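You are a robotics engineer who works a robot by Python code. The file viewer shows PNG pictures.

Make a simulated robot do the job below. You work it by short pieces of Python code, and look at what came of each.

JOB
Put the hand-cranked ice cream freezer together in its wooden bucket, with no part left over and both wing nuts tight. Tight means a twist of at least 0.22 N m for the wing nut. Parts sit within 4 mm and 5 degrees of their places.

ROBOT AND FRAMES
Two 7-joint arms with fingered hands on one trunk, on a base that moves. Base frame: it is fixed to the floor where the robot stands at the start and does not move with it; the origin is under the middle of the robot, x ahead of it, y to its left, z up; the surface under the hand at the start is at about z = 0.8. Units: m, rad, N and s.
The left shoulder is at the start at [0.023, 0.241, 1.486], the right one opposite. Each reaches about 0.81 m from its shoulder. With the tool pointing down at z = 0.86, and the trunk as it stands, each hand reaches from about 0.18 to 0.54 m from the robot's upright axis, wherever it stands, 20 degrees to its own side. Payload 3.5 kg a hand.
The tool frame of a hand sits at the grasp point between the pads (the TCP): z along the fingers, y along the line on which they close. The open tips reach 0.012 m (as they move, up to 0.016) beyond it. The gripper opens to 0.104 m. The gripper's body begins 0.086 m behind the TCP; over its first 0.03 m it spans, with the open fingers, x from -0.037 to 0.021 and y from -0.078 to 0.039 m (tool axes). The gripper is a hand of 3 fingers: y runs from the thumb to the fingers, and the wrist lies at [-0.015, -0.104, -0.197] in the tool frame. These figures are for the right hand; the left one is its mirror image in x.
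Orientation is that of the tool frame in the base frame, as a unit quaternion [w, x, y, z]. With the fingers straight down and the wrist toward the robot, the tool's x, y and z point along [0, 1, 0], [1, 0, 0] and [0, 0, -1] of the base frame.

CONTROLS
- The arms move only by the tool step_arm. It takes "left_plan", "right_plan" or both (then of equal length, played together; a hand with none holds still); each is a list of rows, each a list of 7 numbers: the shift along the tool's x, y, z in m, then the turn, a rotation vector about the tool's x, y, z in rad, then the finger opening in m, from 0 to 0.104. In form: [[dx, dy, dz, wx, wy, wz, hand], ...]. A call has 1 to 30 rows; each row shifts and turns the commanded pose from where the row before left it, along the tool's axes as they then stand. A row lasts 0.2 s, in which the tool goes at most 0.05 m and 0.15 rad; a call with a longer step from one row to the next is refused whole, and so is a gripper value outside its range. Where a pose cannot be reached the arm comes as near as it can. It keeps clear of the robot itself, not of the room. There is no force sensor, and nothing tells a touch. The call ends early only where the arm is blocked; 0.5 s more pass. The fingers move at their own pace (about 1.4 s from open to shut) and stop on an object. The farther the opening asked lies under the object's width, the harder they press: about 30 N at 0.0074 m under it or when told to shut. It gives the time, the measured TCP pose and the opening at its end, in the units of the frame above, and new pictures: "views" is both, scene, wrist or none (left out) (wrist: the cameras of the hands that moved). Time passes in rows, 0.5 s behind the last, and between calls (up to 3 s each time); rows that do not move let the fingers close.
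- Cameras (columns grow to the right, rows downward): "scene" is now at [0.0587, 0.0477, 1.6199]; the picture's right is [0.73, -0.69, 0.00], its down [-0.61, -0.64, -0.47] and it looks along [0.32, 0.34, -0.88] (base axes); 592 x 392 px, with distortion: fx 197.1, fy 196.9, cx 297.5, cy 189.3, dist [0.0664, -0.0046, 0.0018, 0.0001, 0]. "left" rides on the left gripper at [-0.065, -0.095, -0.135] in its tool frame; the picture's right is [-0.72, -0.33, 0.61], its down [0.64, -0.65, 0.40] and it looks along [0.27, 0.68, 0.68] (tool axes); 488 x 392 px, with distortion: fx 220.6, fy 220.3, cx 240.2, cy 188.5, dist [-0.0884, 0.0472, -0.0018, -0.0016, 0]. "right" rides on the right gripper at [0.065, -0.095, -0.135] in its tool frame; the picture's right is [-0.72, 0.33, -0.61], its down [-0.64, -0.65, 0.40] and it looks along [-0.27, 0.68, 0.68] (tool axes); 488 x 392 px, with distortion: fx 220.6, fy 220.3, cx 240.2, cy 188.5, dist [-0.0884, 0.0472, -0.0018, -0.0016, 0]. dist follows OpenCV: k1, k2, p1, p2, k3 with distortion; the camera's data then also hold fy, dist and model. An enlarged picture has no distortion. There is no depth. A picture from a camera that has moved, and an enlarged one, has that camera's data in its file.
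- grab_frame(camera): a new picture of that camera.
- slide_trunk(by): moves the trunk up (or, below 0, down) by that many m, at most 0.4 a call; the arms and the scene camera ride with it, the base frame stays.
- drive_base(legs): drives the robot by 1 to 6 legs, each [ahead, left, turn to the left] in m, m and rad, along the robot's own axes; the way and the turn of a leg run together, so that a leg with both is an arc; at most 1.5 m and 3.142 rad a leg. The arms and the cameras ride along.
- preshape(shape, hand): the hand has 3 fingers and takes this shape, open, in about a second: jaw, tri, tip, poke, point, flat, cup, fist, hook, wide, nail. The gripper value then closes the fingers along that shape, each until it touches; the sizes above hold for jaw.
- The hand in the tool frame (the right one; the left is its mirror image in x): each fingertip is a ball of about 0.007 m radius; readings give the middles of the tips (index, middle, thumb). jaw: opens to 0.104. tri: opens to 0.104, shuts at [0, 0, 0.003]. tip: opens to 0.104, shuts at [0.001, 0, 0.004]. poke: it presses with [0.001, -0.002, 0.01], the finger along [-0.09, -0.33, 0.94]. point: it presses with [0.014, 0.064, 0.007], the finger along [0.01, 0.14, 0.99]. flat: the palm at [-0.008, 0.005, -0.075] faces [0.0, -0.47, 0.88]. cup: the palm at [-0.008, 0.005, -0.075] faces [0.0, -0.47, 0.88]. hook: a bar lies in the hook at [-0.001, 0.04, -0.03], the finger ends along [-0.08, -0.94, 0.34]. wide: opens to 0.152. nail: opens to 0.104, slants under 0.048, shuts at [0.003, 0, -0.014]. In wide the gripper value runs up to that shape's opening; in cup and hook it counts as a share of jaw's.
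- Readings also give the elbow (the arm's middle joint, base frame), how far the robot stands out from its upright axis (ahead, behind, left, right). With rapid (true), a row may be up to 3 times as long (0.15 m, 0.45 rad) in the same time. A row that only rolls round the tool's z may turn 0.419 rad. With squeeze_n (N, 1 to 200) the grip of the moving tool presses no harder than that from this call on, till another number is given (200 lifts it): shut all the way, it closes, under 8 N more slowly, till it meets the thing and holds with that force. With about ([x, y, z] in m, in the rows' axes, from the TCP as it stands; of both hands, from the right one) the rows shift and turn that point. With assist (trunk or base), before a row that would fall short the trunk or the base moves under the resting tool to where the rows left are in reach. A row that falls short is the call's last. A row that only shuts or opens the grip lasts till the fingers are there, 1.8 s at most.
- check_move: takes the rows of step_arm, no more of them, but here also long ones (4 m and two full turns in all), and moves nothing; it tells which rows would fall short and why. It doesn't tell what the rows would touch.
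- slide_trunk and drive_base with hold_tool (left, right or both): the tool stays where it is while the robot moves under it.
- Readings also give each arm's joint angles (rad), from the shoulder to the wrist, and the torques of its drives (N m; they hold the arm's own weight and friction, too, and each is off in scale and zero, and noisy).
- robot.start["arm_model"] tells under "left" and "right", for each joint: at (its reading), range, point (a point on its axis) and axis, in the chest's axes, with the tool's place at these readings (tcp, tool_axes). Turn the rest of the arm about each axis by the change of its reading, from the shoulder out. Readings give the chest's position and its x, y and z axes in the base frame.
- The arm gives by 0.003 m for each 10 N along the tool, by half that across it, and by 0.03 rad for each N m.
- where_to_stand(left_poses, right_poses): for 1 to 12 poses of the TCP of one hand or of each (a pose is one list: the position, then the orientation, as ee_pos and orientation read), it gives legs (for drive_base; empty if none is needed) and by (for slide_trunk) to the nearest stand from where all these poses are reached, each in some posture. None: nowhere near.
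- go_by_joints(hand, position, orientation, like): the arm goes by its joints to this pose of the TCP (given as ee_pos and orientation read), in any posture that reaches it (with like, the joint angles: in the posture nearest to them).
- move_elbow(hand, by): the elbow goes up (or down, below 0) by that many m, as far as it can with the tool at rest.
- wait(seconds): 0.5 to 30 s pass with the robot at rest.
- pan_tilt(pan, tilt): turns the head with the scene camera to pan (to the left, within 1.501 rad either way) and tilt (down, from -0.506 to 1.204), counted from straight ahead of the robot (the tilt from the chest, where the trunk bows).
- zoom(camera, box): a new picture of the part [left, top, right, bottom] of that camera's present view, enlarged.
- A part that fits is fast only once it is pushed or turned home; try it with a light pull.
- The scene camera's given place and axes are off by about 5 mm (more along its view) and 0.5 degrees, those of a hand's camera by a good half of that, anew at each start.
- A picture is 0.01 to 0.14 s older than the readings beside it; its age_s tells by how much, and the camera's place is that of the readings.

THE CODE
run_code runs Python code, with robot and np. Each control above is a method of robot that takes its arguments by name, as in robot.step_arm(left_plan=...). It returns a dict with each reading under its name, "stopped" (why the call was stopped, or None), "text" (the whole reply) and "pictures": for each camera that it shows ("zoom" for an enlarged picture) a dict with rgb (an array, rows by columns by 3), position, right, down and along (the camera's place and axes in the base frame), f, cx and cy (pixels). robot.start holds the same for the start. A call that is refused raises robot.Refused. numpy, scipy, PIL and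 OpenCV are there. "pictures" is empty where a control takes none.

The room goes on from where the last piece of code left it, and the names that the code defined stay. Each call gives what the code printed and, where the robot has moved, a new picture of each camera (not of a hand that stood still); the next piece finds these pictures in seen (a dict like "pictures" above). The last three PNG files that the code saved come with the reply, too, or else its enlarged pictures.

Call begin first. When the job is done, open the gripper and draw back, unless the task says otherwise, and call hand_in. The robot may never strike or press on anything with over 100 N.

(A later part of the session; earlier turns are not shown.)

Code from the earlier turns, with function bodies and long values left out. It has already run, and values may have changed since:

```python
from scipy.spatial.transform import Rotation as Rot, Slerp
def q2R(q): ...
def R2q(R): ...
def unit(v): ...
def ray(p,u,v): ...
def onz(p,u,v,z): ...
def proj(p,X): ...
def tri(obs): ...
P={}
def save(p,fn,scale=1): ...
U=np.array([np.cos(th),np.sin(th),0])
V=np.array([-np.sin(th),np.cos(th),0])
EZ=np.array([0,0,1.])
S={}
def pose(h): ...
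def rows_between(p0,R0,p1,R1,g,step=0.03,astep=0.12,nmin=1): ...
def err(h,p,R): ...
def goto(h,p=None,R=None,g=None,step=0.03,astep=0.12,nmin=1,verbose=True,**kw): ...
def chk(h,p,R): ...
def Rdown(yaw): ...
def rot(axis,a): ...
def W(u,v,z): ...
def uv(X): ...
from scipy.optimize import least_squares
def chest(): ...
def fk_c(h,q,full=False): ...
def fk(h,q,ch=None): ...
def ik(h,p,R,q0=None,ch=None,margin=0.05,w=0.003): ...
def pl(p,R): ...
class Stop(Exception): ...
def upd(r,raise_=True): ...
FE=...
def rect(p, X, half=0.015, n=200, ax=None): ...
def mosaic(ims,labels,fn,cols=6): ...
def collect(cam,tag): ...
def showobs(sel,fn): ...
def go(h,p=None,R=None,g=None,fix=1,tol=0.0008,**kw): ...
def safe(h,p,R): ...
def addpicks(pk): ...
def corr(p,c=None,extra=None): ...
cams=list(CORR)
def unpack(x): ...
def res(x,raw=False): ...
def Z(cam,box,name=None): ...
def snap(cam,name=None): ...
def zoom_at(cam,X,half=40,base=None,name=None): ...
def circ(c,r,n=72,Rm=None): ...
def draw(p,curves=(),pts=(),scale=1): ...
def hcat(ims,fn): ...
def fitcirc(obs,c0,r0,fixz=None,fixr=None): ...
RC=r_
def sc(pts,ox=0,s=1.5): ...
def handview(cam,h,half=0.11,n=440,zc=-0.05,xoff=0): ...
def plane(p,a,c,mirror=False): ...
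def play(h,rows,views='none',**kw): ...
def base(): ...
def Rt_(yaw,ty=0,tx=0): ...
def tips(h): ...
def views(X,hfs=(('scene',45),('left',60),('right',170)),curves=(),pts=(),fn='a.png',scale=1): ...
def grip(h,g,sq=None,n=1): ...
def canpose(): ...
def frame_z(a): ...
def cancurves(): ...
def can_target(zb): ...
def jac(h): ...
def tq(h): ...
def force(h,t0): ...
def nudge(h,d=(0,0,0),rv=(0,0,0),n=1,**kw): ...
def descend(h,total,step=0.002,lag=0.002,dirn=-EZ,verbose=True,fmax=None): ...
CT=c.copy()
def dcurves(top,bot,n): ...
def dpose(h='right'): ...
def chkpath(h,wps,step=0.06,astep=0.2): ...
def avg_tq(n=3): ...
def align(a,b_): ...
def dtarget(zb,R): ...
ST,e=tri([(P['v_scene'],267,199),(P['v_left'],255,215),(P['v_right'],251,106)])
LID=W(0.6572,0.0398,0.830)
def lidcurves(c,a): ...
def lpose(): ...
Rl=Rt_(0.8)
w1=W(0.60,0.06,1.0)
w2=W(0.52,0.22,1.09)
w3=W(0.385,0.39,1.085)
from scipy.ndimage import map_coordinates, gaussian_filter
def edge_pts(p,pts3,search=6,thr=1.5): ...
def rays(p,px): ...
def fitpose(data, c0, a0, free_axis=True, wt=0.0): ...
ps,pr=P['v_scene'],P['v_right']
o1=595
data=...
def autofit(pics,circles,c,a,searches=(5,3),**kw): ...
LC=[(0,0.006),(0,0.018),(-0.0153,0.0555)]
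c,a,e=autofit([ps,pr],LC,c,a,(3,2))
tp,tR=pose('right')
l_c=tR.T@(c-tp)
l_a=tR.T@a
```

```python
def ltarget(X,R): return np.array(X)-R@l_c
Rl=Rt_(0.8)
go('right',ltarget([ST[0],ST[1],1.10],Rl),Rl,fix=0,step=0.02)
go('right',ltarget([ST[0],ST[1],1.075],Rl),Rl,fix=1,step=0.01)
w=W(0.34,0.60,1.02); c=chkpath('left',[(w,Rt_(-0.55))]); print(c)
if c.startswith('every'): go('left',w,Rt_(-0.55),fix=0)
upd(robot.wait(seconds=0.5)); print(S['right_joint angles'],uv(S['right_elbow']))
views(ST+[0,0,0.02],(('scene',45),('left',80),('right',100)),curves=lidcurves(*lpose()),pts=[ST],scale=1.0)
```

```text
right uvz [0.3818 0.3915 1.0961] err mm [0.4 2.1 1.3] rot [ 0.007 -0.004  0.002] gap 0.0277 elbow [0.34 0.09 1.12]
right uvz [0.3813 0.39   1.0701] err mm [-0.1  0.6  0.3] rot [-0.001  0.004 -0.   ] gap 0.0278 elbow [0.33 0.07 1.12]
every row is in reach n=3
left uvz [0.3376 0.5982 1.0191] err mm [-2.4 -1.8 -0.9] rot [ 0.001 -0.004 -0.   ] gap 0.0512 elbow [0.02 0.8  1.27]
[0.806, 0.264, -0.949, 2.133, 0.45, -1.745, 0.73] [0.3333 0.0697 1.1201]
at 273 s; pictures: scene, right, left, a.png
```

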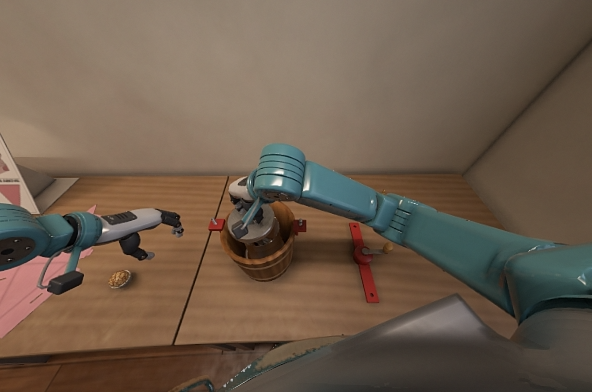

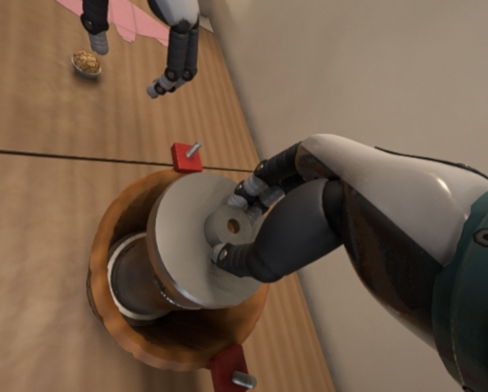

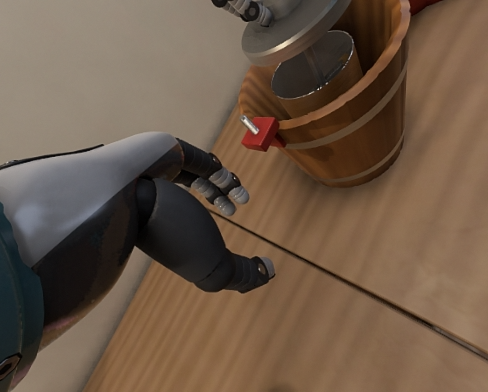

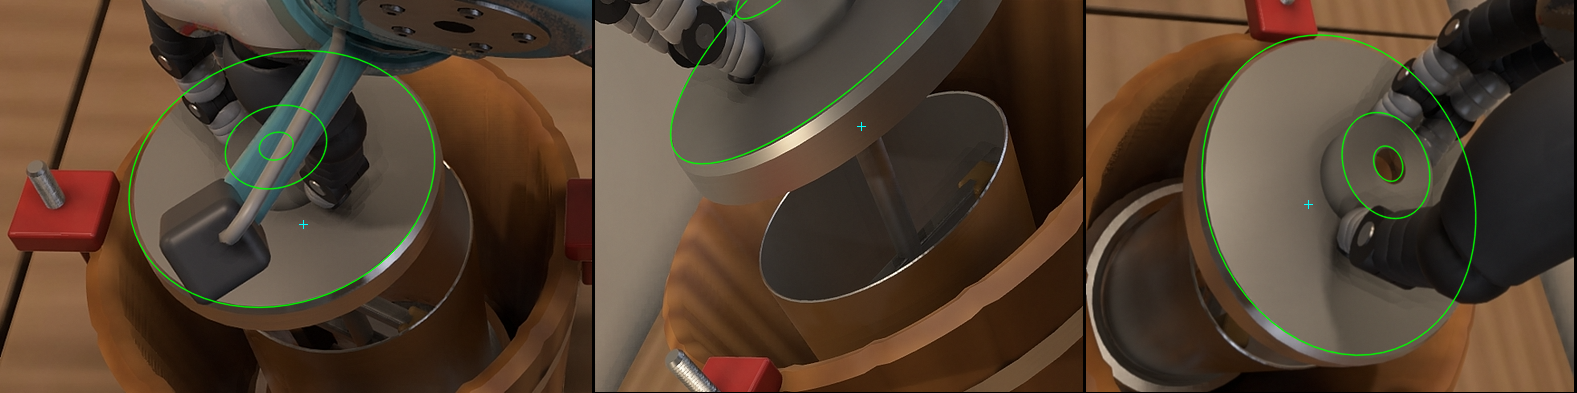

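```python
go('right',ltarget([ST[0],ST[1],1.044],Rl),Rl,fix=1,step=0.01)
descend('right',0.024,0.003,0.003,fmax=3)
print(uv(lpose()[0]))
views(lpose()[0],(('scene',45),('left',80),('right',50)),curves=lidcurves(*lpose()),pts=[ST],scale=1.0)
```

```text
right uvz [0.3806 0.3898 1.0401] err mm [-0.7  0.4  1.3] rot [ 0.002  0.001 -0.   ] gap 0.0287 elbow [0.33 0.06 1.11]
cmd 3.0 lag -0.9 [0.3817 0.3911 1.0362] rot [0.    0.002 0.002] F [-0.6 -0.4  1.7] gap 0.028
cmd 6.0 lag -0.9 [0.3821 0.3917 1.0332] rot [-0.002 -0.001  0.   ] F [-0.5 -0.5  1.6] gap 0.0281
cmd 9.0 lag -1.8 [0.382  0.3913 1.0293] rot [-0.002  0.     0.   ] F [-0.1  0.1  0.7] gap 0.0274
cmd 12.0 lag -1.8 [0.3814 0.39   1.0263] rot [-0.002  0.     0.   ] F [-0.1 -0.2  1.2] gap 0.0261
cmd 15.0 lag -3.0 [0.3813 0.3905 1.0221] rot [-0.001 -0.006 -0.   ] F [-0.   0.4  0.2] gap 0.0274
cmd 18.0 lag -2.4 [0.3821 0.3895 1.0197] rot [-0.001 -0.006 -0.   ] F [0.3 0.2 0.1] gap 0.0274
cmd 21.0 lag -1.7 [0.3811 0.3897 1.0174] rot [ 0.    -0.008 -0.   ] F [0.4 0.1 0.5] gap 0.0268
cmd 24.0 lag -2.0 [0.38   0.3897 1.0141] rot [ 0.    -0.008 -0.   ] F [-0.1 -0.5  1.1] gap 0.0284
[0.3787 0.3948 1.0193]
at 281 s; pictures: scene, right, a.png
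```

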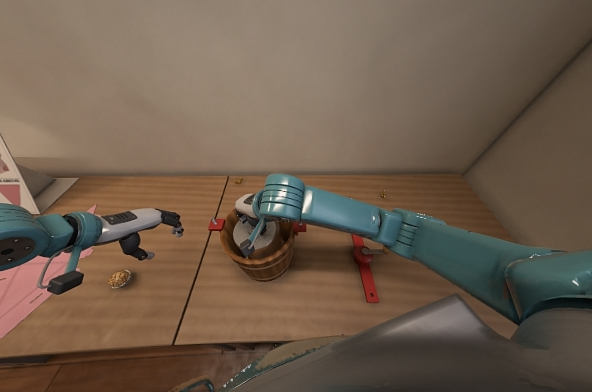

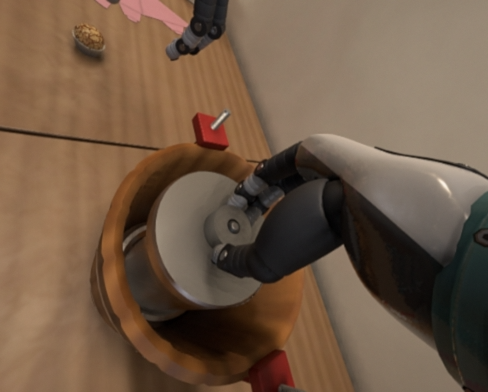

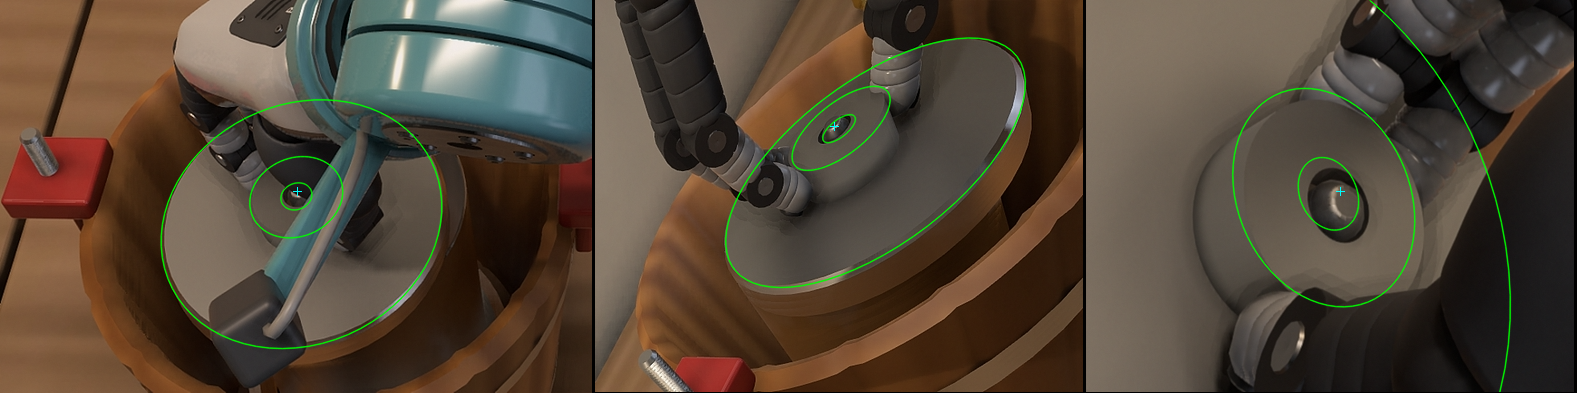

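```python
go('right',ltarget([CT[0],CT[1],1.0185],Rl),Rl,fix=1,step=0.004)
descend('right',0.022,0.002,0.003,fmax=4)
print(uv(lpose()[0]),S['right_fingertips'])
views(lpose()[0],(('scene',45),('left',80),('right',100)),curves=lidcurves(*lpose())+[circ(CT,RC)],scale=1.0)
```

```text
right uvz [0.3978 0.38   1.0138] err mm [-0.7 -0.3  0.5] rot [0.001 0.004 0.002] gap 0.0278 elbow [0.32 0.04 1.1 ]
cmd 2.0 lag -0.4 [0.3989 0.3791 1.0114] rot [-0.002 -0.001 -0.002] F [ 0.8  0.3 -1.2] gap 0.0278
cmd 4.0 lag -0.0 [0.3991 0.3806 1.0098] rot [-0.002 -0.001 -0.002] F [ 0.1 -1.1  0.2] gap 0.0278
cmd 6.0 lag -1.2 [0.3992 0.3805 1.0066] rot [-0.002 -0.001 -0.002] F [ 0.2 -0.2  0.1] gap 0.0264
cmd 8.0 lag -0.3 [0.3986 0.3789 1.0055] rot [-0.002 -0.001 -0.002] F [-0.2 -0.4  0.3] gap 0.0282
cmd 10.0 lag -0.3 [0.3976 0.3805 1.0035] rot [-0.002 -0.001 -0.002] F [ 0.4  0.  -0.7] gap 0.0268
cmd 12.0 lag 0.7 [0.3988 0.381  1.0025] rot [-0.002 -0.001 -0.002] F [ 0.1 -0.9  1. ] gap 0.0275
cmd 14.0 lag -0.1 [0.3986 0.3794 0.9997] rot [-0.002 -0.001 -0.002] F [-0.3 -1.   0.5] gap 0.0278
cmd 16.0 lag -0.1 [0.3989 0.3793 0.9977] rot [ 0.    -0.     0.002] F [ 0.2 -0.3  0.3] gap 0.0279
cmd 18.0 lag 1.3 [0.3991 0.3798 0.9971] rot [ 0.002 -0.    -0.004] F [-0.3 -1.4  2.7] gap 0.028
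cmd 20.0 lag 2.9 [0.399  0.3799 0.9967] rot [ 0.004 -0.001 -0.004] F [ 0.6 -0.1  3.9] gap 0.0281
cmd 22.0 lag 4.8 [0.399  0.3802 0.9966] rot [ 0.004 -0.001 -0.002] F [-0.4 -1.8  8.7] gap 0.0277
[0.3978 0.3854 1.0019] [[0.0077, 0.0216, 0.0039], [-0.01, 0.0195, 0.0026], [0.0001, -0.0205, 0.003]]
at 290 s; pictures: scene, right, a.png
```

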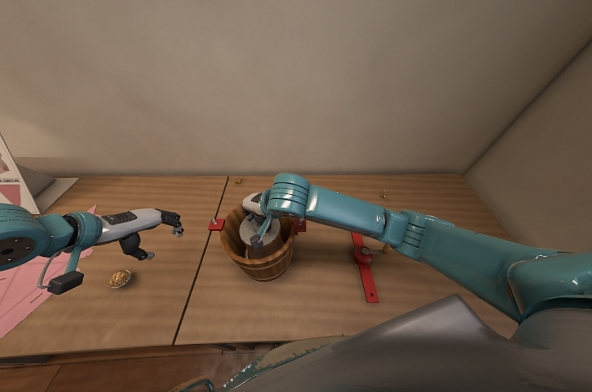

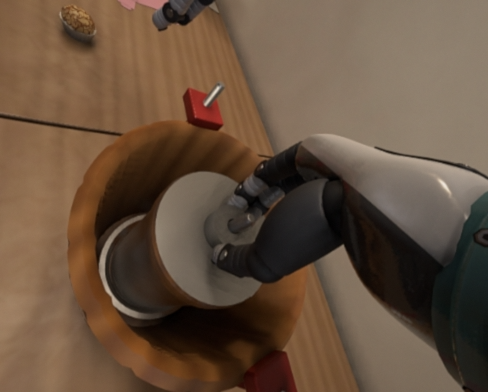

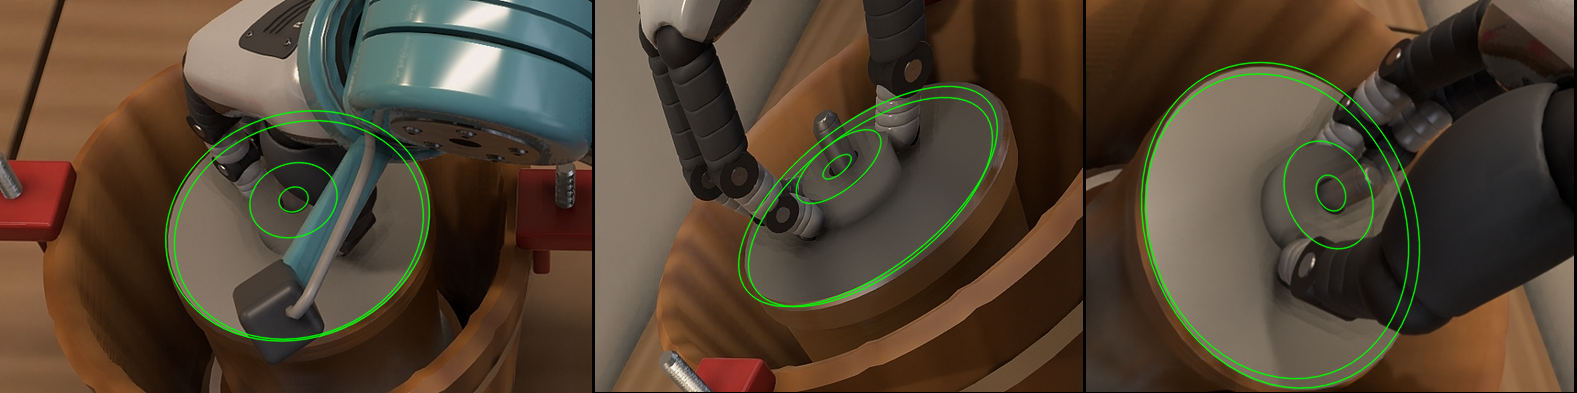

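```python
nudge('right',EZ*0.004)
grip('right',0.055,sq=200)
nudge('right',EZ*0.08,n=5)
w=W(0.42,0.17,1.10); c=chkpath('right',[(w,Rt_(0.9))]); print(c)
if c.startswith('every'): go('right',w,Rt_(0.9),fix=0)
w=W(0.37,0.54,1.10); c=chkpath('left',[(W(0.34,0.60,1.10),Rt_(-0.5)),(w,Rt_(-0.45))]); print(c)
if c.startswith('every'): go('left',W(0.34,0.60,1.10),Rt_(-0.5),fix=0); go('left',w,Rt_(-0.45),fix=0)
upd(robot.wait(seconds=1))
c0=np.array([CT[0],CT[1],1.002])
views(c0,(('scene',49),('left',80),('right',70)))
pics=[P['v_'+k] for k in cams]
c,a,e=autofit(pics,[(0,0.018),(-0.0153,0.0555)],c0,EZ,(6,3,2)); print(uv(c),uv(a),e)
hcat([draw(p,lidcurves(c,a),[FE['studR'],FE['studL']]) for p in pics],'a.png')
```

```text
right gap 0.0547 [[0.0079, 0.0344, 0.0038], [-0.0087, 0.0334, 0.0041], [0.0001, -0.0343, 0.0029]] [0.3989 0.3796 0.9966]
every row is in reach n=4
right uvz [0.4206 0.1717 1.0998] err mm [ 0.6  1.7 -0.2] rot [-0.001 -0.008  0.002] gap 0.055 elbow [ 0.28 -0.16  1.18]
every row is in reach n=4
left uvz [0.3408 0.6006 1.1003] err mm [0.8 0.6 0.3] rot [-0.003  0.003 -0.003] gap 0.0512 elbow [0.01 0.8  1.3 ]
left uvz [0.3701 0.5406 1.0982] err mm [ 0.1  0.6 -1.8] rot [0.    0.003 0.002] gap 0.051 elbow [0.08 0.79 1.29]
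[0.3976 0.3853 1.0023] [0.0044 0.0024 1.    ] 0.00022725507974531115
at 299 s; pictures: scene, right, left, a.png
```

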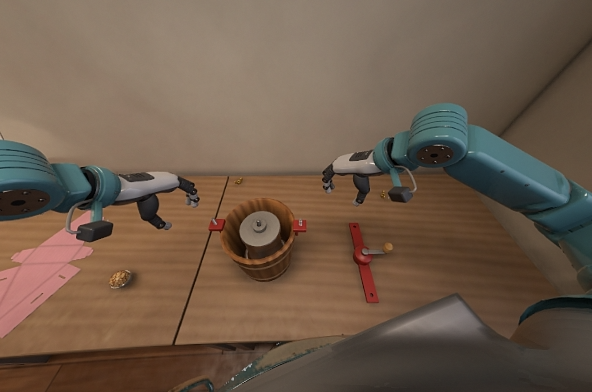

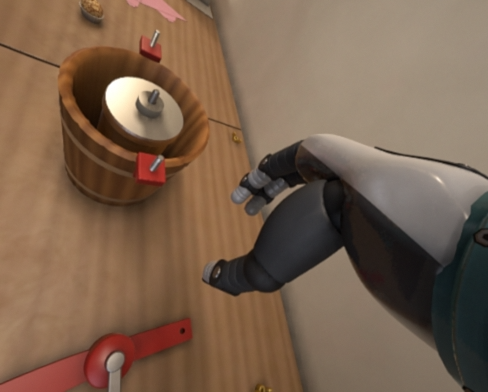

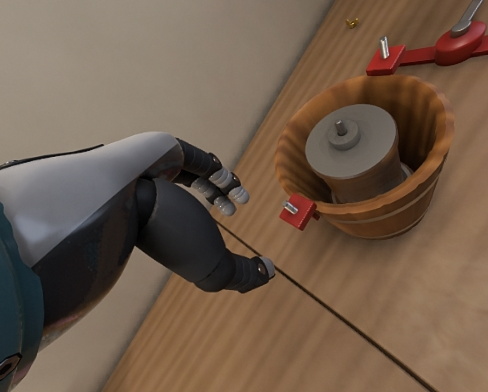

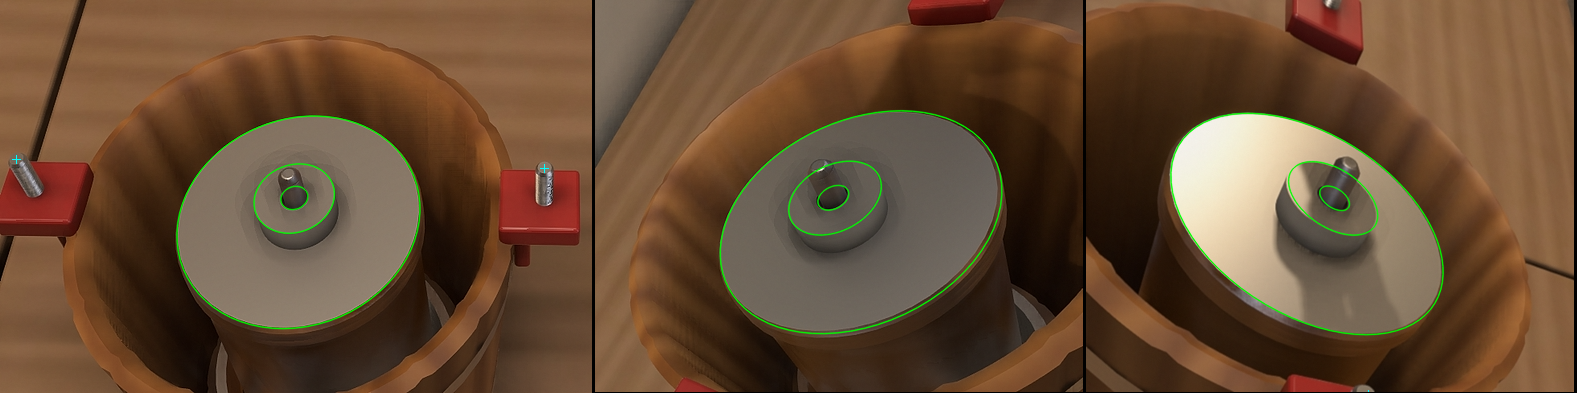

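```python
LIDP=c.copy()
ST,e=tri([(P['v_scene'],288,174),(P['v_left'],821-595,164),(P['v_right'],1348-1086,162)]); print(uv(ST),e)
FC=(FE['holeFar']+FE['holeNear'])/2; fd=unit(FE['holeFar']-FE['holeNear']); fyaw=np.arctan2(fd@V,fd@U); print(uv(FC),fyaw)
w=W(0.44,0.02,0.96); c=chkpath('right',[(w,Rt_(0.3))]); print(c)
if c.startswith('every'): go('right',w,Rt_(0.3),g=0.08,fix=0)
upd(robot.wait(seconds=0.5))
views(FC+[0,0,0.02],(('scene',35),('left',45),('right',70)),pts=[FE['hub']],scale=1.3)
```

```text
[0.3963 0.3844 1.0236] [0.0003, 0.0003, 0.0006]
[0.3877 0.063  0.8119] 0.016909578865383523
every row is in reach n=4
right uvz [0.4373 0.0161 0.9606] err mm [-2.7 -3.9  0.6] rot [ 0.003  0.001 -0.002] gap 0.0802 elbow [ 0.15 -0.22  1.2 ]
at 302 s; pictures: scene, right
```

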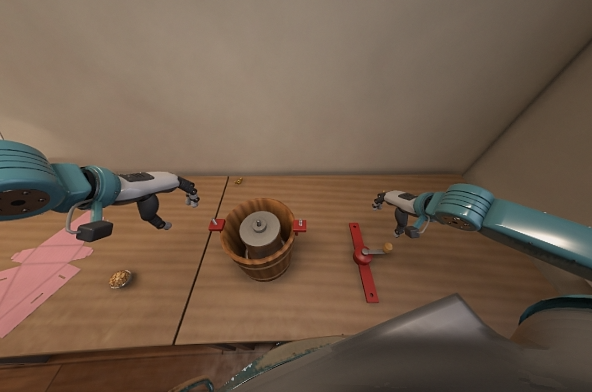

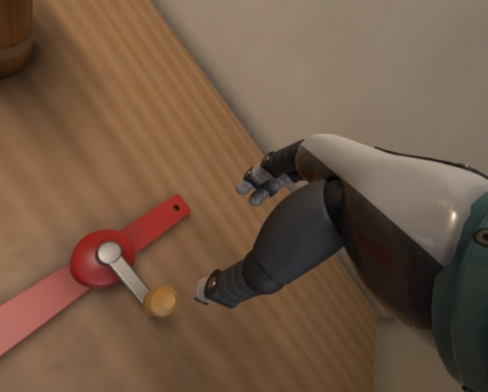

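View /workdir/runs/start0/a.png

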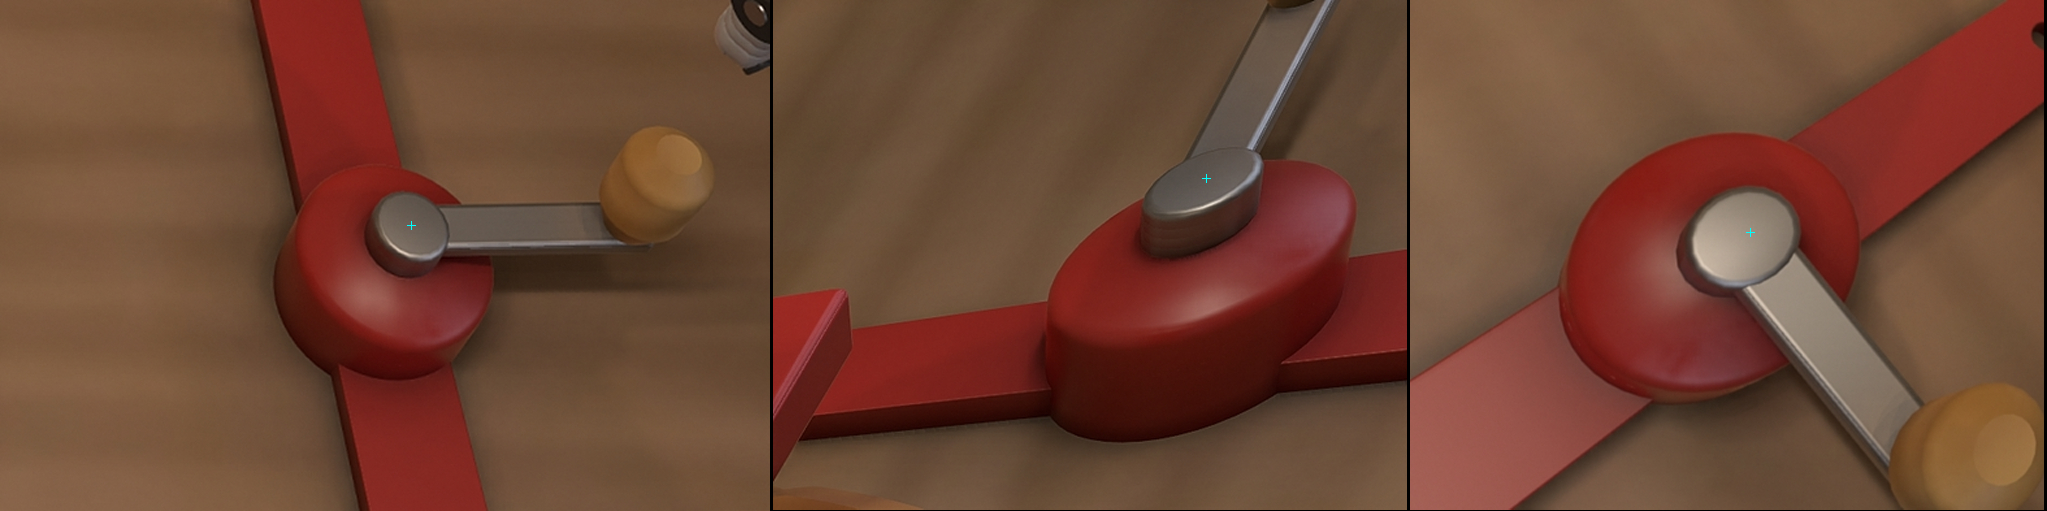

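```python
def hcat(ims,fn):
    h=max(i.shape[0] for i in ims); M=np.hstack([np.pad(i,((0,h-i.shape[0]),(0,3),(0,0))) for i in ims]); save(M,fn,min(1,1700/M.shape[1]) if M.shape[1]>1700 else 1)
hcat([draw(P['v_'+k],[circ([FC[0],FC[1],z],0.029) for z in(0.8,0.812,0.835)]) for k in cams],'a.png')
Rf=Rt_(fyaw); gp=np.array([FC[0],FC[1],0.828])
c=chkpath('right',[(gp+[0,0,0.10],Rf),(gp,Rf),(gp+[0,0,0.25],Rf),(W(0.396,0.387,1.08),Rt_(np.pi/2)),(W(0.396,0.387,1.03),Rt_(np.pi/2))]); print(c)
if c.startswith('every'):
    go('right',gp+[0,0,0.10],Rf,g=0.078,fix=1)
    go('right',gp+[0,0,0.045],Rf,fix=1,step=0.012)
views(FC+[0,0,0.04],(('scene',45),('left',55),('right',120)),pts=tips('right'),fn='b.png')
```

```text
right hand would fall short: row 7, 8, 9, 10, 11, 12, 13, 14, 15 (row 7: joint 4 at its end; short by 0.011 m and 0.0 rad; another posture of the arm reaches the last pose) n=18
at 302 s; pictures: scene, a.png, b.png
```

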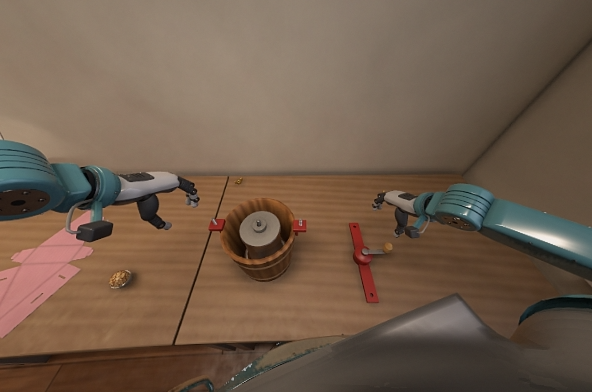

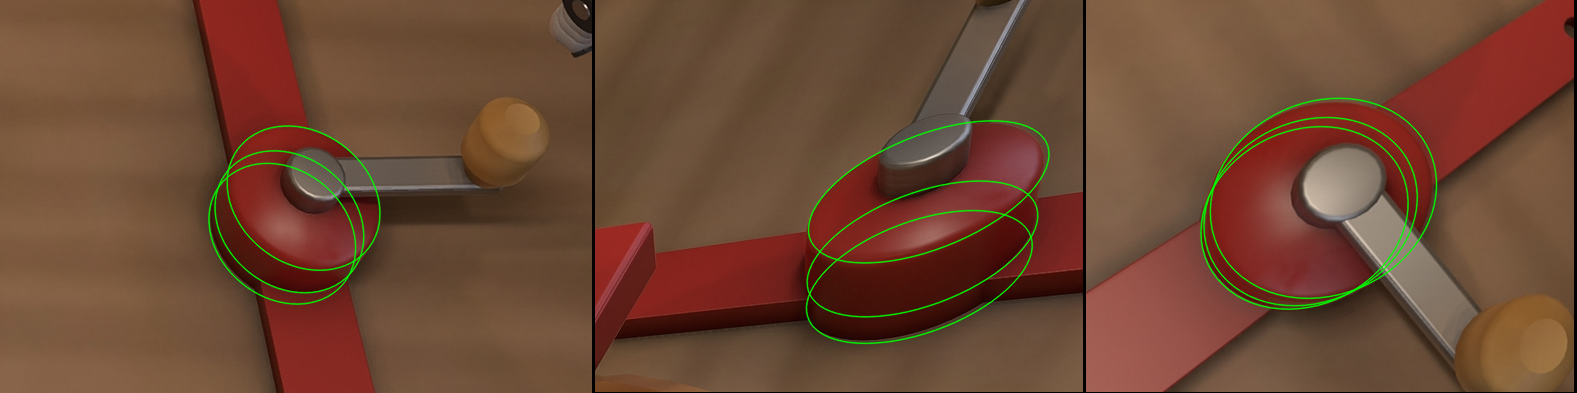

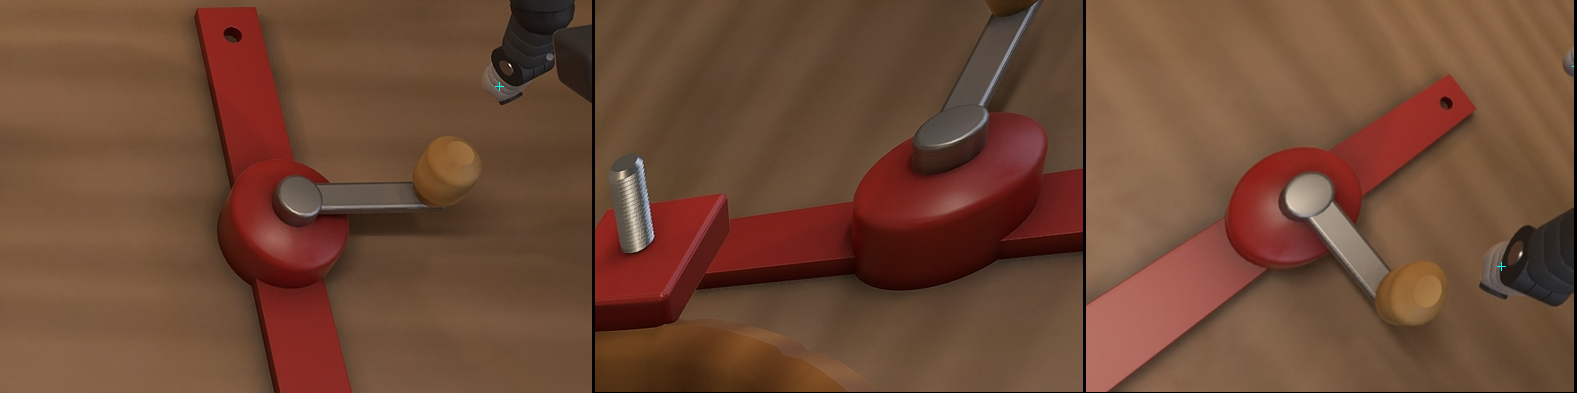

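```python
sd=unit(FE['studL']-FE['studR']); syaw=np.arctan2(sd@V,sd@U); print(syaw)
path=[(gp+[0,0,0.10],Rf),(gp,Rf),(gp+[0,0,0.06],Rf),(W(0.52,0.10,0.97),Rf),(W(0.54,0.12,1.09),Rf),(W(0.48,0.30,1.09),Rt_(syaw-0.3)),(W(0.396,0.387,1.08),Rt_(syaw)),(W(0.396,0.387,1.03),Rt_(syaw))]
c=chkpath('right',path); print(c)
if c.startswith('every'):
    go('right',gp+[0,0,0.10],Rf,g=0.078,fix=1)
    go('right',gp+[0,0,0.045],Rf,fix=1,step=0.012)
views(FC+[0,0,0.04],(('scene',45),('left',55),('right',120)),pts=tips('right'),fn='b.png')
```

```text
1.5501635008285786
every row is in reach n=22
right uvz [0.3891 0.0639 0.9284] err mm [1.5 0.9 0.4] rot [ 0.001  0.002 -0.005] gap 0.0785 elbow [ 0.11 -0.17  1.12]
right uvz [0.3881 0.063  0.8725] err mm [ 0.5  0.  -0.5] rot [ 0.002 -0.001  0.002] gap 0.0785 elbow [ 0.1  -0.16  1.11]
at 305 s; pictures: scene, right, b.png
```

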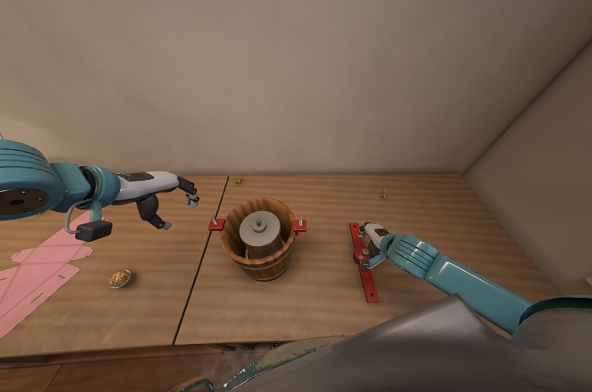

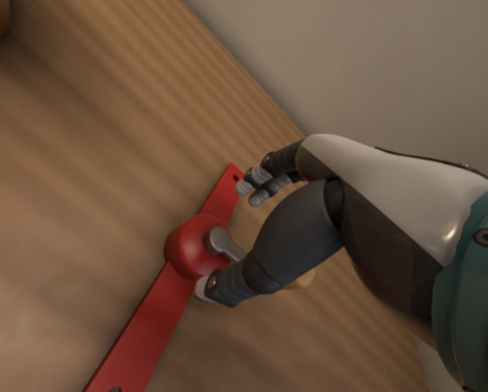

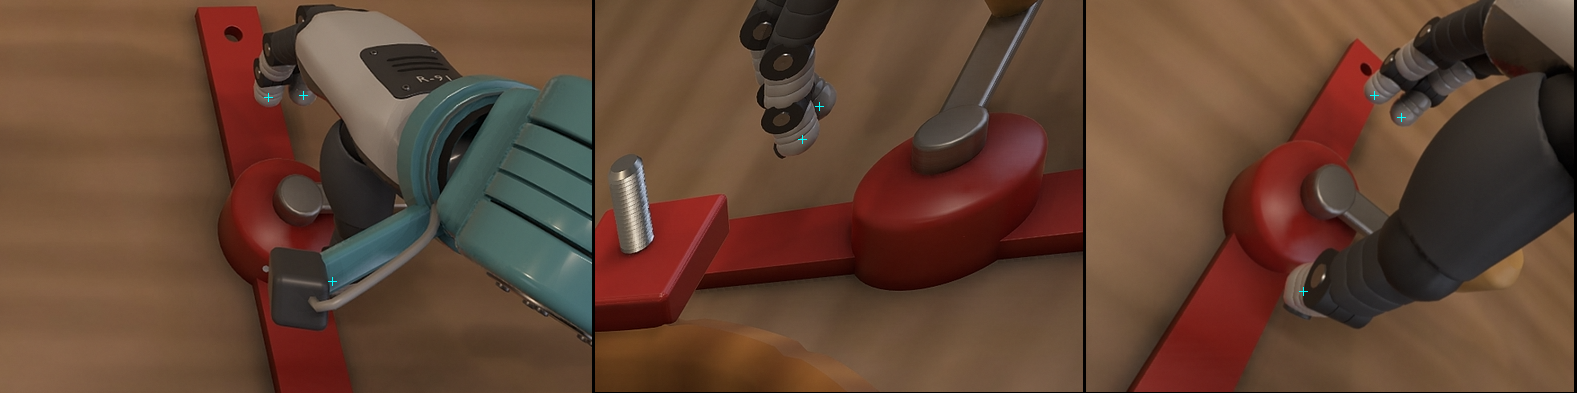

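```python
descend('right',0.046,0.0077,0.004,fmax=4)
grip('right',0.04,sq=25)
tp,tR=pose('right'); f_far=tR.T@(FE['holeFar']-tp); f_near=tR.T@(FE['holeNear']-tp); f_a=tR.T@EZ
l0,r0=avg_tq(2)
nudge('right',EZ*0.018,n=5)
print(uv(force('right',r0)),S['right_finger_gap'],S['right_fingertips'])
def fpose():
    tp,tR=pose('right'); return tp+tR@f_far,tp+tR@f_near,tR@f_a
def fcurves(A,B,a):
    c=(A+B)/2; d=unit(A-B); s=np.cross(a,d); Rm=frame_z(a)
    return [circ(A,0.0052,Rm=Rm),circ(B,0.0052,Rm=Rm),np.array([c+d*x*0.1325+s*y*0.016 for x,y in((1,1),(1,-1),(-1,-1),(-1,1),(1,1))]),circ(c+a*0.0436,0.0095,Rm=Rm)]
views(FC+[0,0,0.02],(('scene',70),('left',100),('right',220)),curves=fcurves(*fpose()),pts=tips('right'))
```

```text
cmd 7.7 lag 1.5 [0.388  0.065  0.8663] rot [-0.002  0.001  0.002] F [-2.2 -0.2  2.1] gap 0.0785
cmd 15.4 lag 1.2 [0.3892 0.0635 0.8583] rot [-0.    -0.     0.002] F [-1.5 -0.1  0.9] gap 0.0785
cmd 23.1 lag 2.2 [0.3882 0.0631 0.8516] rot [-0.    -0.     0.002] F [-2.3 -0.6  3.4] gap 0.0785
cmd 30.8 lag -0.2 [0.3876 0.0634 0.8415] rot [-0.002  0.001  0.002] F [-1.4 -0.2  1.2] gap 0.0785
cmd 38.5 lag 0.4 [0.3881 0.0643 0.8344] rot [-0.    -0.     0.002] F [-0.5  0.1  0.4] gap 0.0785
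cmd 46.0 lag 1.0 [0.3887 0.0654 0.8275] rot [0. 0. 0.] F [-1.8 -0.4  1.7] gap 0.0785
right gap 0.0444 [[0.0096, 0.0296, 0.0039], [-0.0096, 0.0315, 0.0043], [0.0001, -0.0341, 0.0033]] [0.3887 0.0658 0.8277]
[-2.4768 -2.6037 -7.0336] 0.0453 [[0.0094, 0.0288, 0.0044], [-0.0086, 0.0311, 0.004], [0.0001, -0.0341, 0.0033]]
at 315 s; pictures: scene, right, a.png
```

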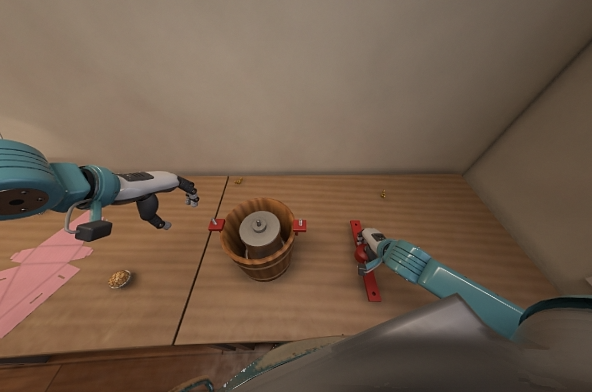

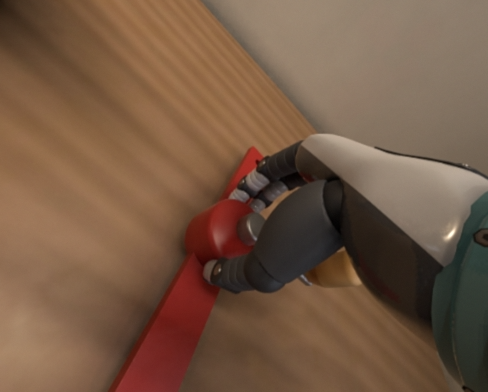

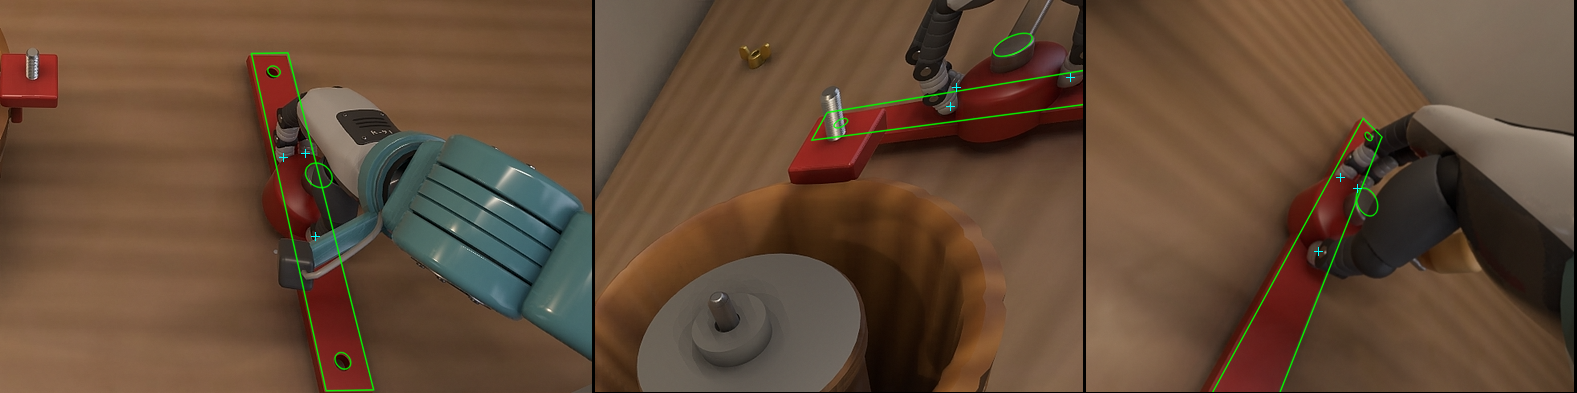

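```python
go('left',W(0.33,0.62,1.10),Rt_(-0.5),fix=0)
for w,R in path[2:6]:
    go('right',w,R,fix=0,step=0.02,astep=0.08); print(S['right_fingertips'])
SM=(FE['studL']+FE['studR'])/2
def ftarget(zt):
    # tool pose that puts the holes over the studs, bar top at height zt
    d=unit(f_far-f_near); a=unit(f_a-d*(f_a@d)); Ml=np.stack([d,np.cross(a,d),a],1)
    D=unit((FE['studL']-FE['studR'])*[1,1,0]); Mw=np.stack([D,np.cross(EZ,D),EZ],1); R=Mw@Ml.T
    SM=(FE['studL']+FE['studR'])/2
    return np.array([SM[0],SM[1],zt])-R@(f_far+f_near)/2,R
w,R=ftarget(1.07); c=chkpath('right',[(w,R),ftarget(1.02)]); print(c)
if c.startswith('every'): go('right',w,R,fix=1,step=0.02,astep=0.08)
upd(robot.wait(seconds=0.5))
views(SM+[0,0,0.02],(('scene',80),('left',150),('right',240)),curves=fcurves(*fpose()),pts=[FE['studL'],FE['studR']])
```

```text
left uvz [0.3308 0.6231 1.0994] err mm [ 0.8  3.1 -0.6] rot [-0.003  0.003  0.001] gap 0.051 elbow [-0.01  0.81  1.3 ]
right uvz [0.3861 0.0646 0.8875] err mm [-1.5  1.7 -0.5] rot [ 0.     0.    -0.001] gap 0.0448 elbow [ 0.1  -0.16  1.11]
[[0.0094, 0.0288, 0.0044], [-0.008, 0.0308, 0.0043], [0.0001, -0.0341, 0.0033]]
right uvz [0.5199 0.0989 0.9697] err mm [-0.1 -1.1 -0.3] rot [-0.002  0.001 -0.001] gap 0.0451 elbow [ 0.23 -0.11  1.09]
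[[0.0094, 0.0288, 0.0044], [-0.0082, 0.0302, 0.004], [0.001, -0.0343, 0.0031]]
right uvz [0.5408 0.1207 1.0905] err mm [0.8 0.7 0.5] rot [ 0.     0.    -0.001] gap 0.0446 elbow [ 0.3  -0.08  1.12]
[[0.0086, 0.0291, 0.0038], [-0.0088, 0.0298, 0.0038], [0.001, -0.0351, 0.0024]]
right uvz [0.4781 0.2986 1.0915] err mm [-1.9 -1.4  1.5] rot [-0.006  0.     0.002] gap 0.0449 elbow [ 0.34 -0.01  1.13]
[[0.0086, 0.0294, 0.0043], [-0.0088, 0.0298, 0.0038], [0.0003, -0.0339, 0.0028]]
every row is in reach n=4
right uvz [0.3943 0.3895 1.0839] err mm [ 0.9  1.5 -1.9] rot [-0.004 -0.002  0.001] gap 0.0448 elbow [0.35 0.06 1.13]
at 328 s; pictures: scene, right, left, a.png
```

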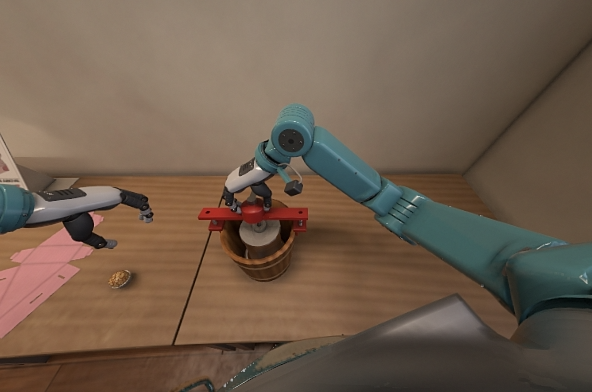

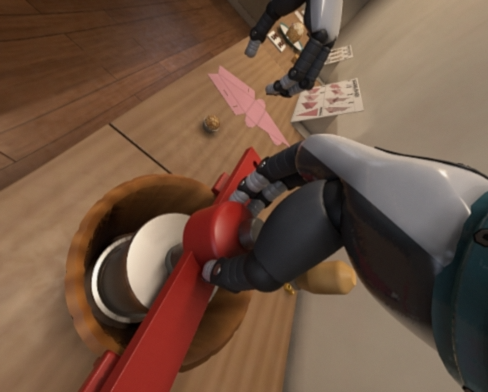

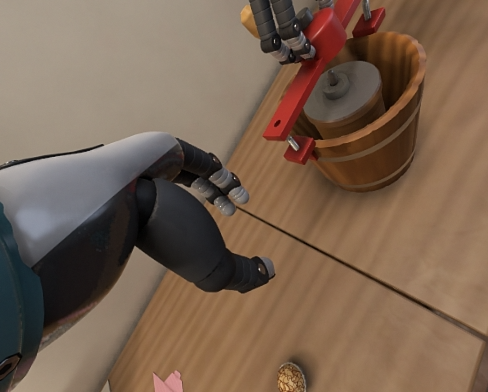

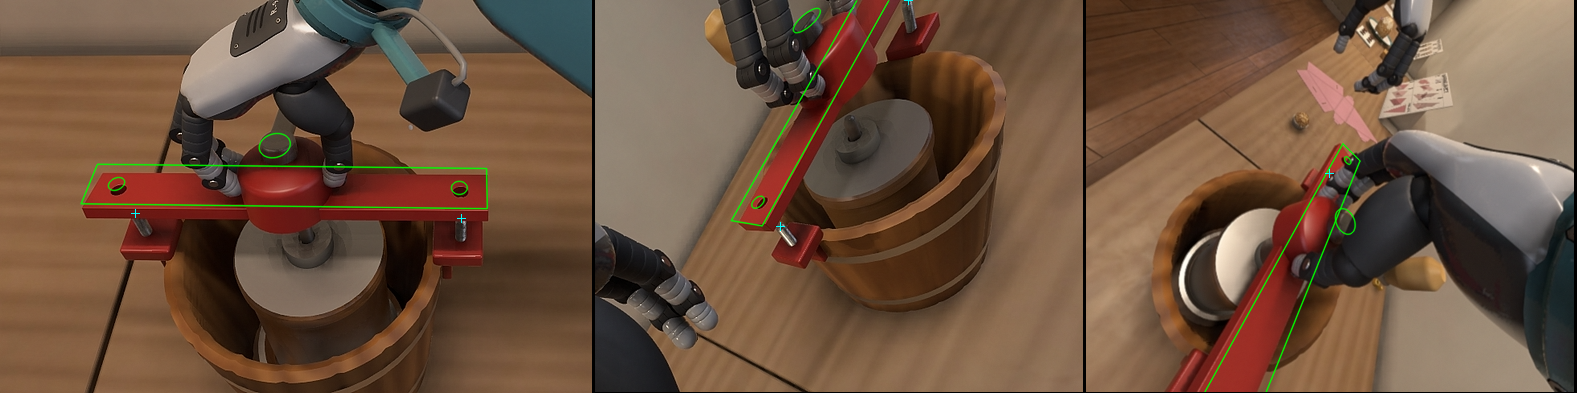

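```python
A,B,a=fpose()
bs,bl=snap('scene'),snap('left')
zs={}
zs['sL']=zoom_at('scene',A-[0,0,0.015],25,bs); zs['sR']=zoom_at('scene',B-[0,0,0.015],25,bs); zs['sH']=zoom_at('scene',(A+B)/2+a*0.02,25,bs)
zs['lL']=zoom_at('left',A-[0,0,0.015],40,bl); zs['lH']=zoom_at('left',(A+B)/2+a*0.02,40,bl); zs['lR']=zoom_at('left',B-[0,0,0.02],40,bl)
hcat([zs[k]['rgb'][:,46:546] for k in('sL','sH','sR')],'a.png'); hcat([zs[k]['rgb'] for k in('lL','lH','lR') if zs[k]],'b.png')
```

```text
at 328 s; pictures: a.png, b.png
```

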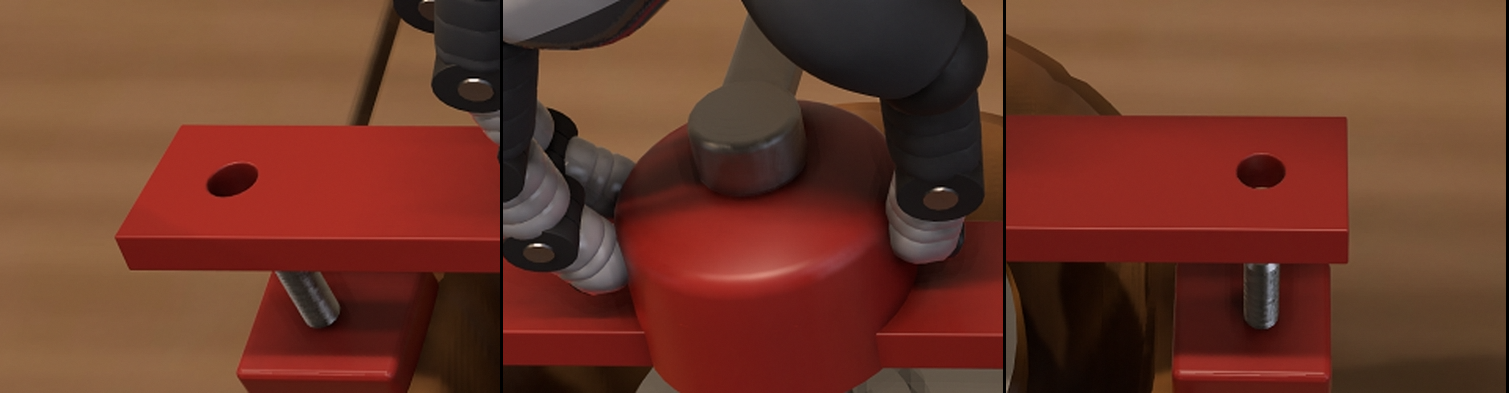

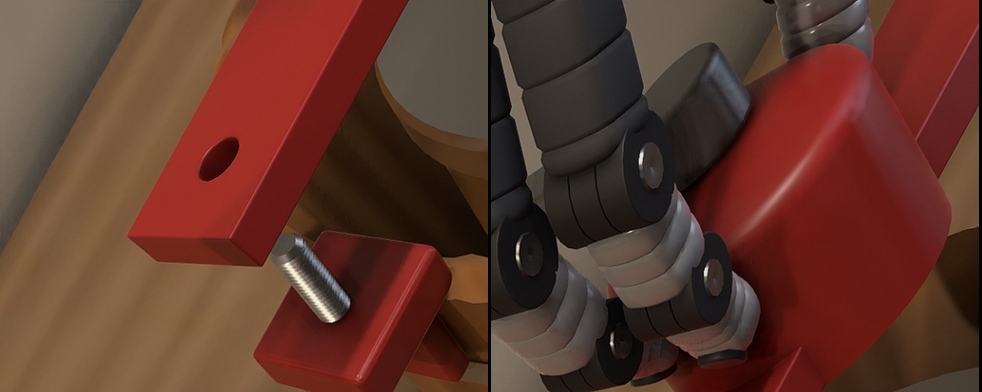

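```python
HL,HW=0.1323,0.017
def fit6(obs,c0,R0):
    def f(x):
        R=Rot.from_rotvec(x[3:]).as_matrix()@R0; out=[]
        for p,m,px in obs:
            o,d=ray(p,*px); w=x[:3]+R@np.array(m)-o; out.append(w-d*(w@d))
        return np.ravel(out)
    s=least_squares(f,np.r_[c0,0,0,0],x_scale=[1e-3]*3+[1e-2]*3)
    return s.x[:3],Rot.from_rotvec(s.x[3:]).as_matrix()@R0,np.linalg.norm(s.fun.reshape(-1,3),axis=1)*1000
# frame axes: x toward left hole, y toward robot, z up
obs=[(zs['sL'],(0.11425,0,0),(278.5,179.5)),(zs['sL'],(HL,-HW,0),(227,126)),(zs['sL'],(HL,HW,0),(163,237)),(zs['sL'],(HL,HW,-0.012),(175,269)),
(zs['sH'],(0,0,0.0436),(289,113)),
(zs['sR'],(-0.11425,0,0),(301,171)),(zs['sR'],(-HL,-HW,0),(387,117.5)),(zs['sR'],(-HL,HW,0),(387.5,230)),(zs['sR'],(-HL,HW,-0.012),(388,263)),
(zs['lL'],(0.11425,0,0),(219,159)),(zs['lL'],(HL,-HW,0),(128.5,237)),(zs['lL'],(HL,HW,0),(231.5,237)),(zs['lL'],(HL,HW,-0.012),(263.5,266))]
d=unit(A-B); R0=np.stack([d,np.cross(a,d),a],1)
c,Rw,e=fit6(obs,(A+B)/2,R0); print(uv(c),uv((A+B)/2),uv(Rw[:,0]),uv(Rw[:,2]),e.round(2))
print('stud bases',uv(onz(zs['sL'],368,316,1.0065)),uv(onz(zs['sR'],302,318,1.0065)),'top L',uv(onz(zs['lL'],286,244,1.033)),uv(FE['studL']),uv(FE['studR']))
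```

```text
[0.3949 0.3869 1.066 ] [0.3971 0.3882 1.0682] [ 0.0198  0.9997 -0.012 ] [0.2223 0.0085 0.9749] [0.64 0.91 1.22 1.26 0.89 0.34 0.32 0.72 1.45 0.17 0.35 0.22 2.02]
stud bases [0.3988 0.5011 1.0065] [0.3935 0.2722 1.0065] top L [0.3995 0.5002 1.033 ] [0.3985 0.501  1.033 ] [0.3938 0.2726 1.0327]
at 328 s; pictures: none, as the robot has not moved
```

```python
def mk(HL,HW,T,HH): 
    out=[]
    for p,m,px in obs:
        m=list(m)
        if abs(abs(m[0])-0.1323)<1e-6: m[0]=np.sign(m[0])*HL; m[1]=np.sign(m[1])*HW
        if m[2]<0: m[2]=-T
        if m[2]>0.04: m[2]=HH
        out.append((p,m,px))
    return out
s=least_squares(lambda x: fit6(mk(*x,0.0436),c,Rw)[2],[0.1323,0.017,0.012],x_scale=1e-3,diff_step=1e-3); print(s.x,s.fun.round(2))
HL,HW,TB=s.x; c,Rw,e=fit6(mk(HL,HW,TB,0.0436),c,Rw); print(uv(c),uv(Rw[:,0]),uv(Rw[:,2]))
def setframe(c,Rw):
    global f_far,f_near,f_a
    tp,tR=pose('right'); f_far=tR.T@(c+Rw[:,0]*0.11425-tp); f_near=tR.T@(c-Rw[:,0]*0.11425-tp); f_a=tR.T@Rw[:,2]
setframe(c,Rw)
w,R=ftarget(1.062); cc=chkpath('right',[(w,R),ftarget(1.015)]); print(cc)
if cc.startswith('every'): go('right',w,R,fix=1,step=0.005,astep=0.05)
def frameshots():
    A,B,a=fpose(); bs,bl=snap('scene'),snap('left')
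    zs['sL']=zoom_at('scene',A-[0,0,0.01],25,bs); zs['sR']=zoom_at('scene',B-[0,0,0.01],25,bs); zs['sH']=zoom_at('scene',(A+B)/2+a*0.02,25,bs); zs['lL']=zoom_at('left',A-[0,0,0.01],40,bl)
    cv=fcurves(A,B,a)
    hcat([zs[k]['rgb'][:,46:546] for k in('sL','sH','sR')],'a.png'); hcat([zs['lL']['rgb'],draw(zs['lL'],cv),draw(zs['sR'],cv)],'b.png')
frameshots(); print(S['right_fingertips'])
```

```text
[0.132  0.0168 0.0094] [0.19 0.43 0.56 0.3  0.05 0.21 0.24 0.17 0.12 0.55 0.24 0.37 0.28]
[0.3943 0.387  1.0662] [ 0.0226  0.9996 -0.0166] [0.2087 0.0127 0.9779]
every row is in reach n=3
right uvz [0.3919 0.3897 1.0792] err mm [-0.5  0.6 -0.2] rot [-0.001 -0.001  0.   ] gap 0.0447 elbow [0.34 0.05 1.12]
[[0.0087, 0.0287, 0.0036], [-0.0095, 0.0306, 0.004], [0.0008, -0.0341, 0.0031]]
at 330 s; pictures: scene, right, a.png, b.png
```

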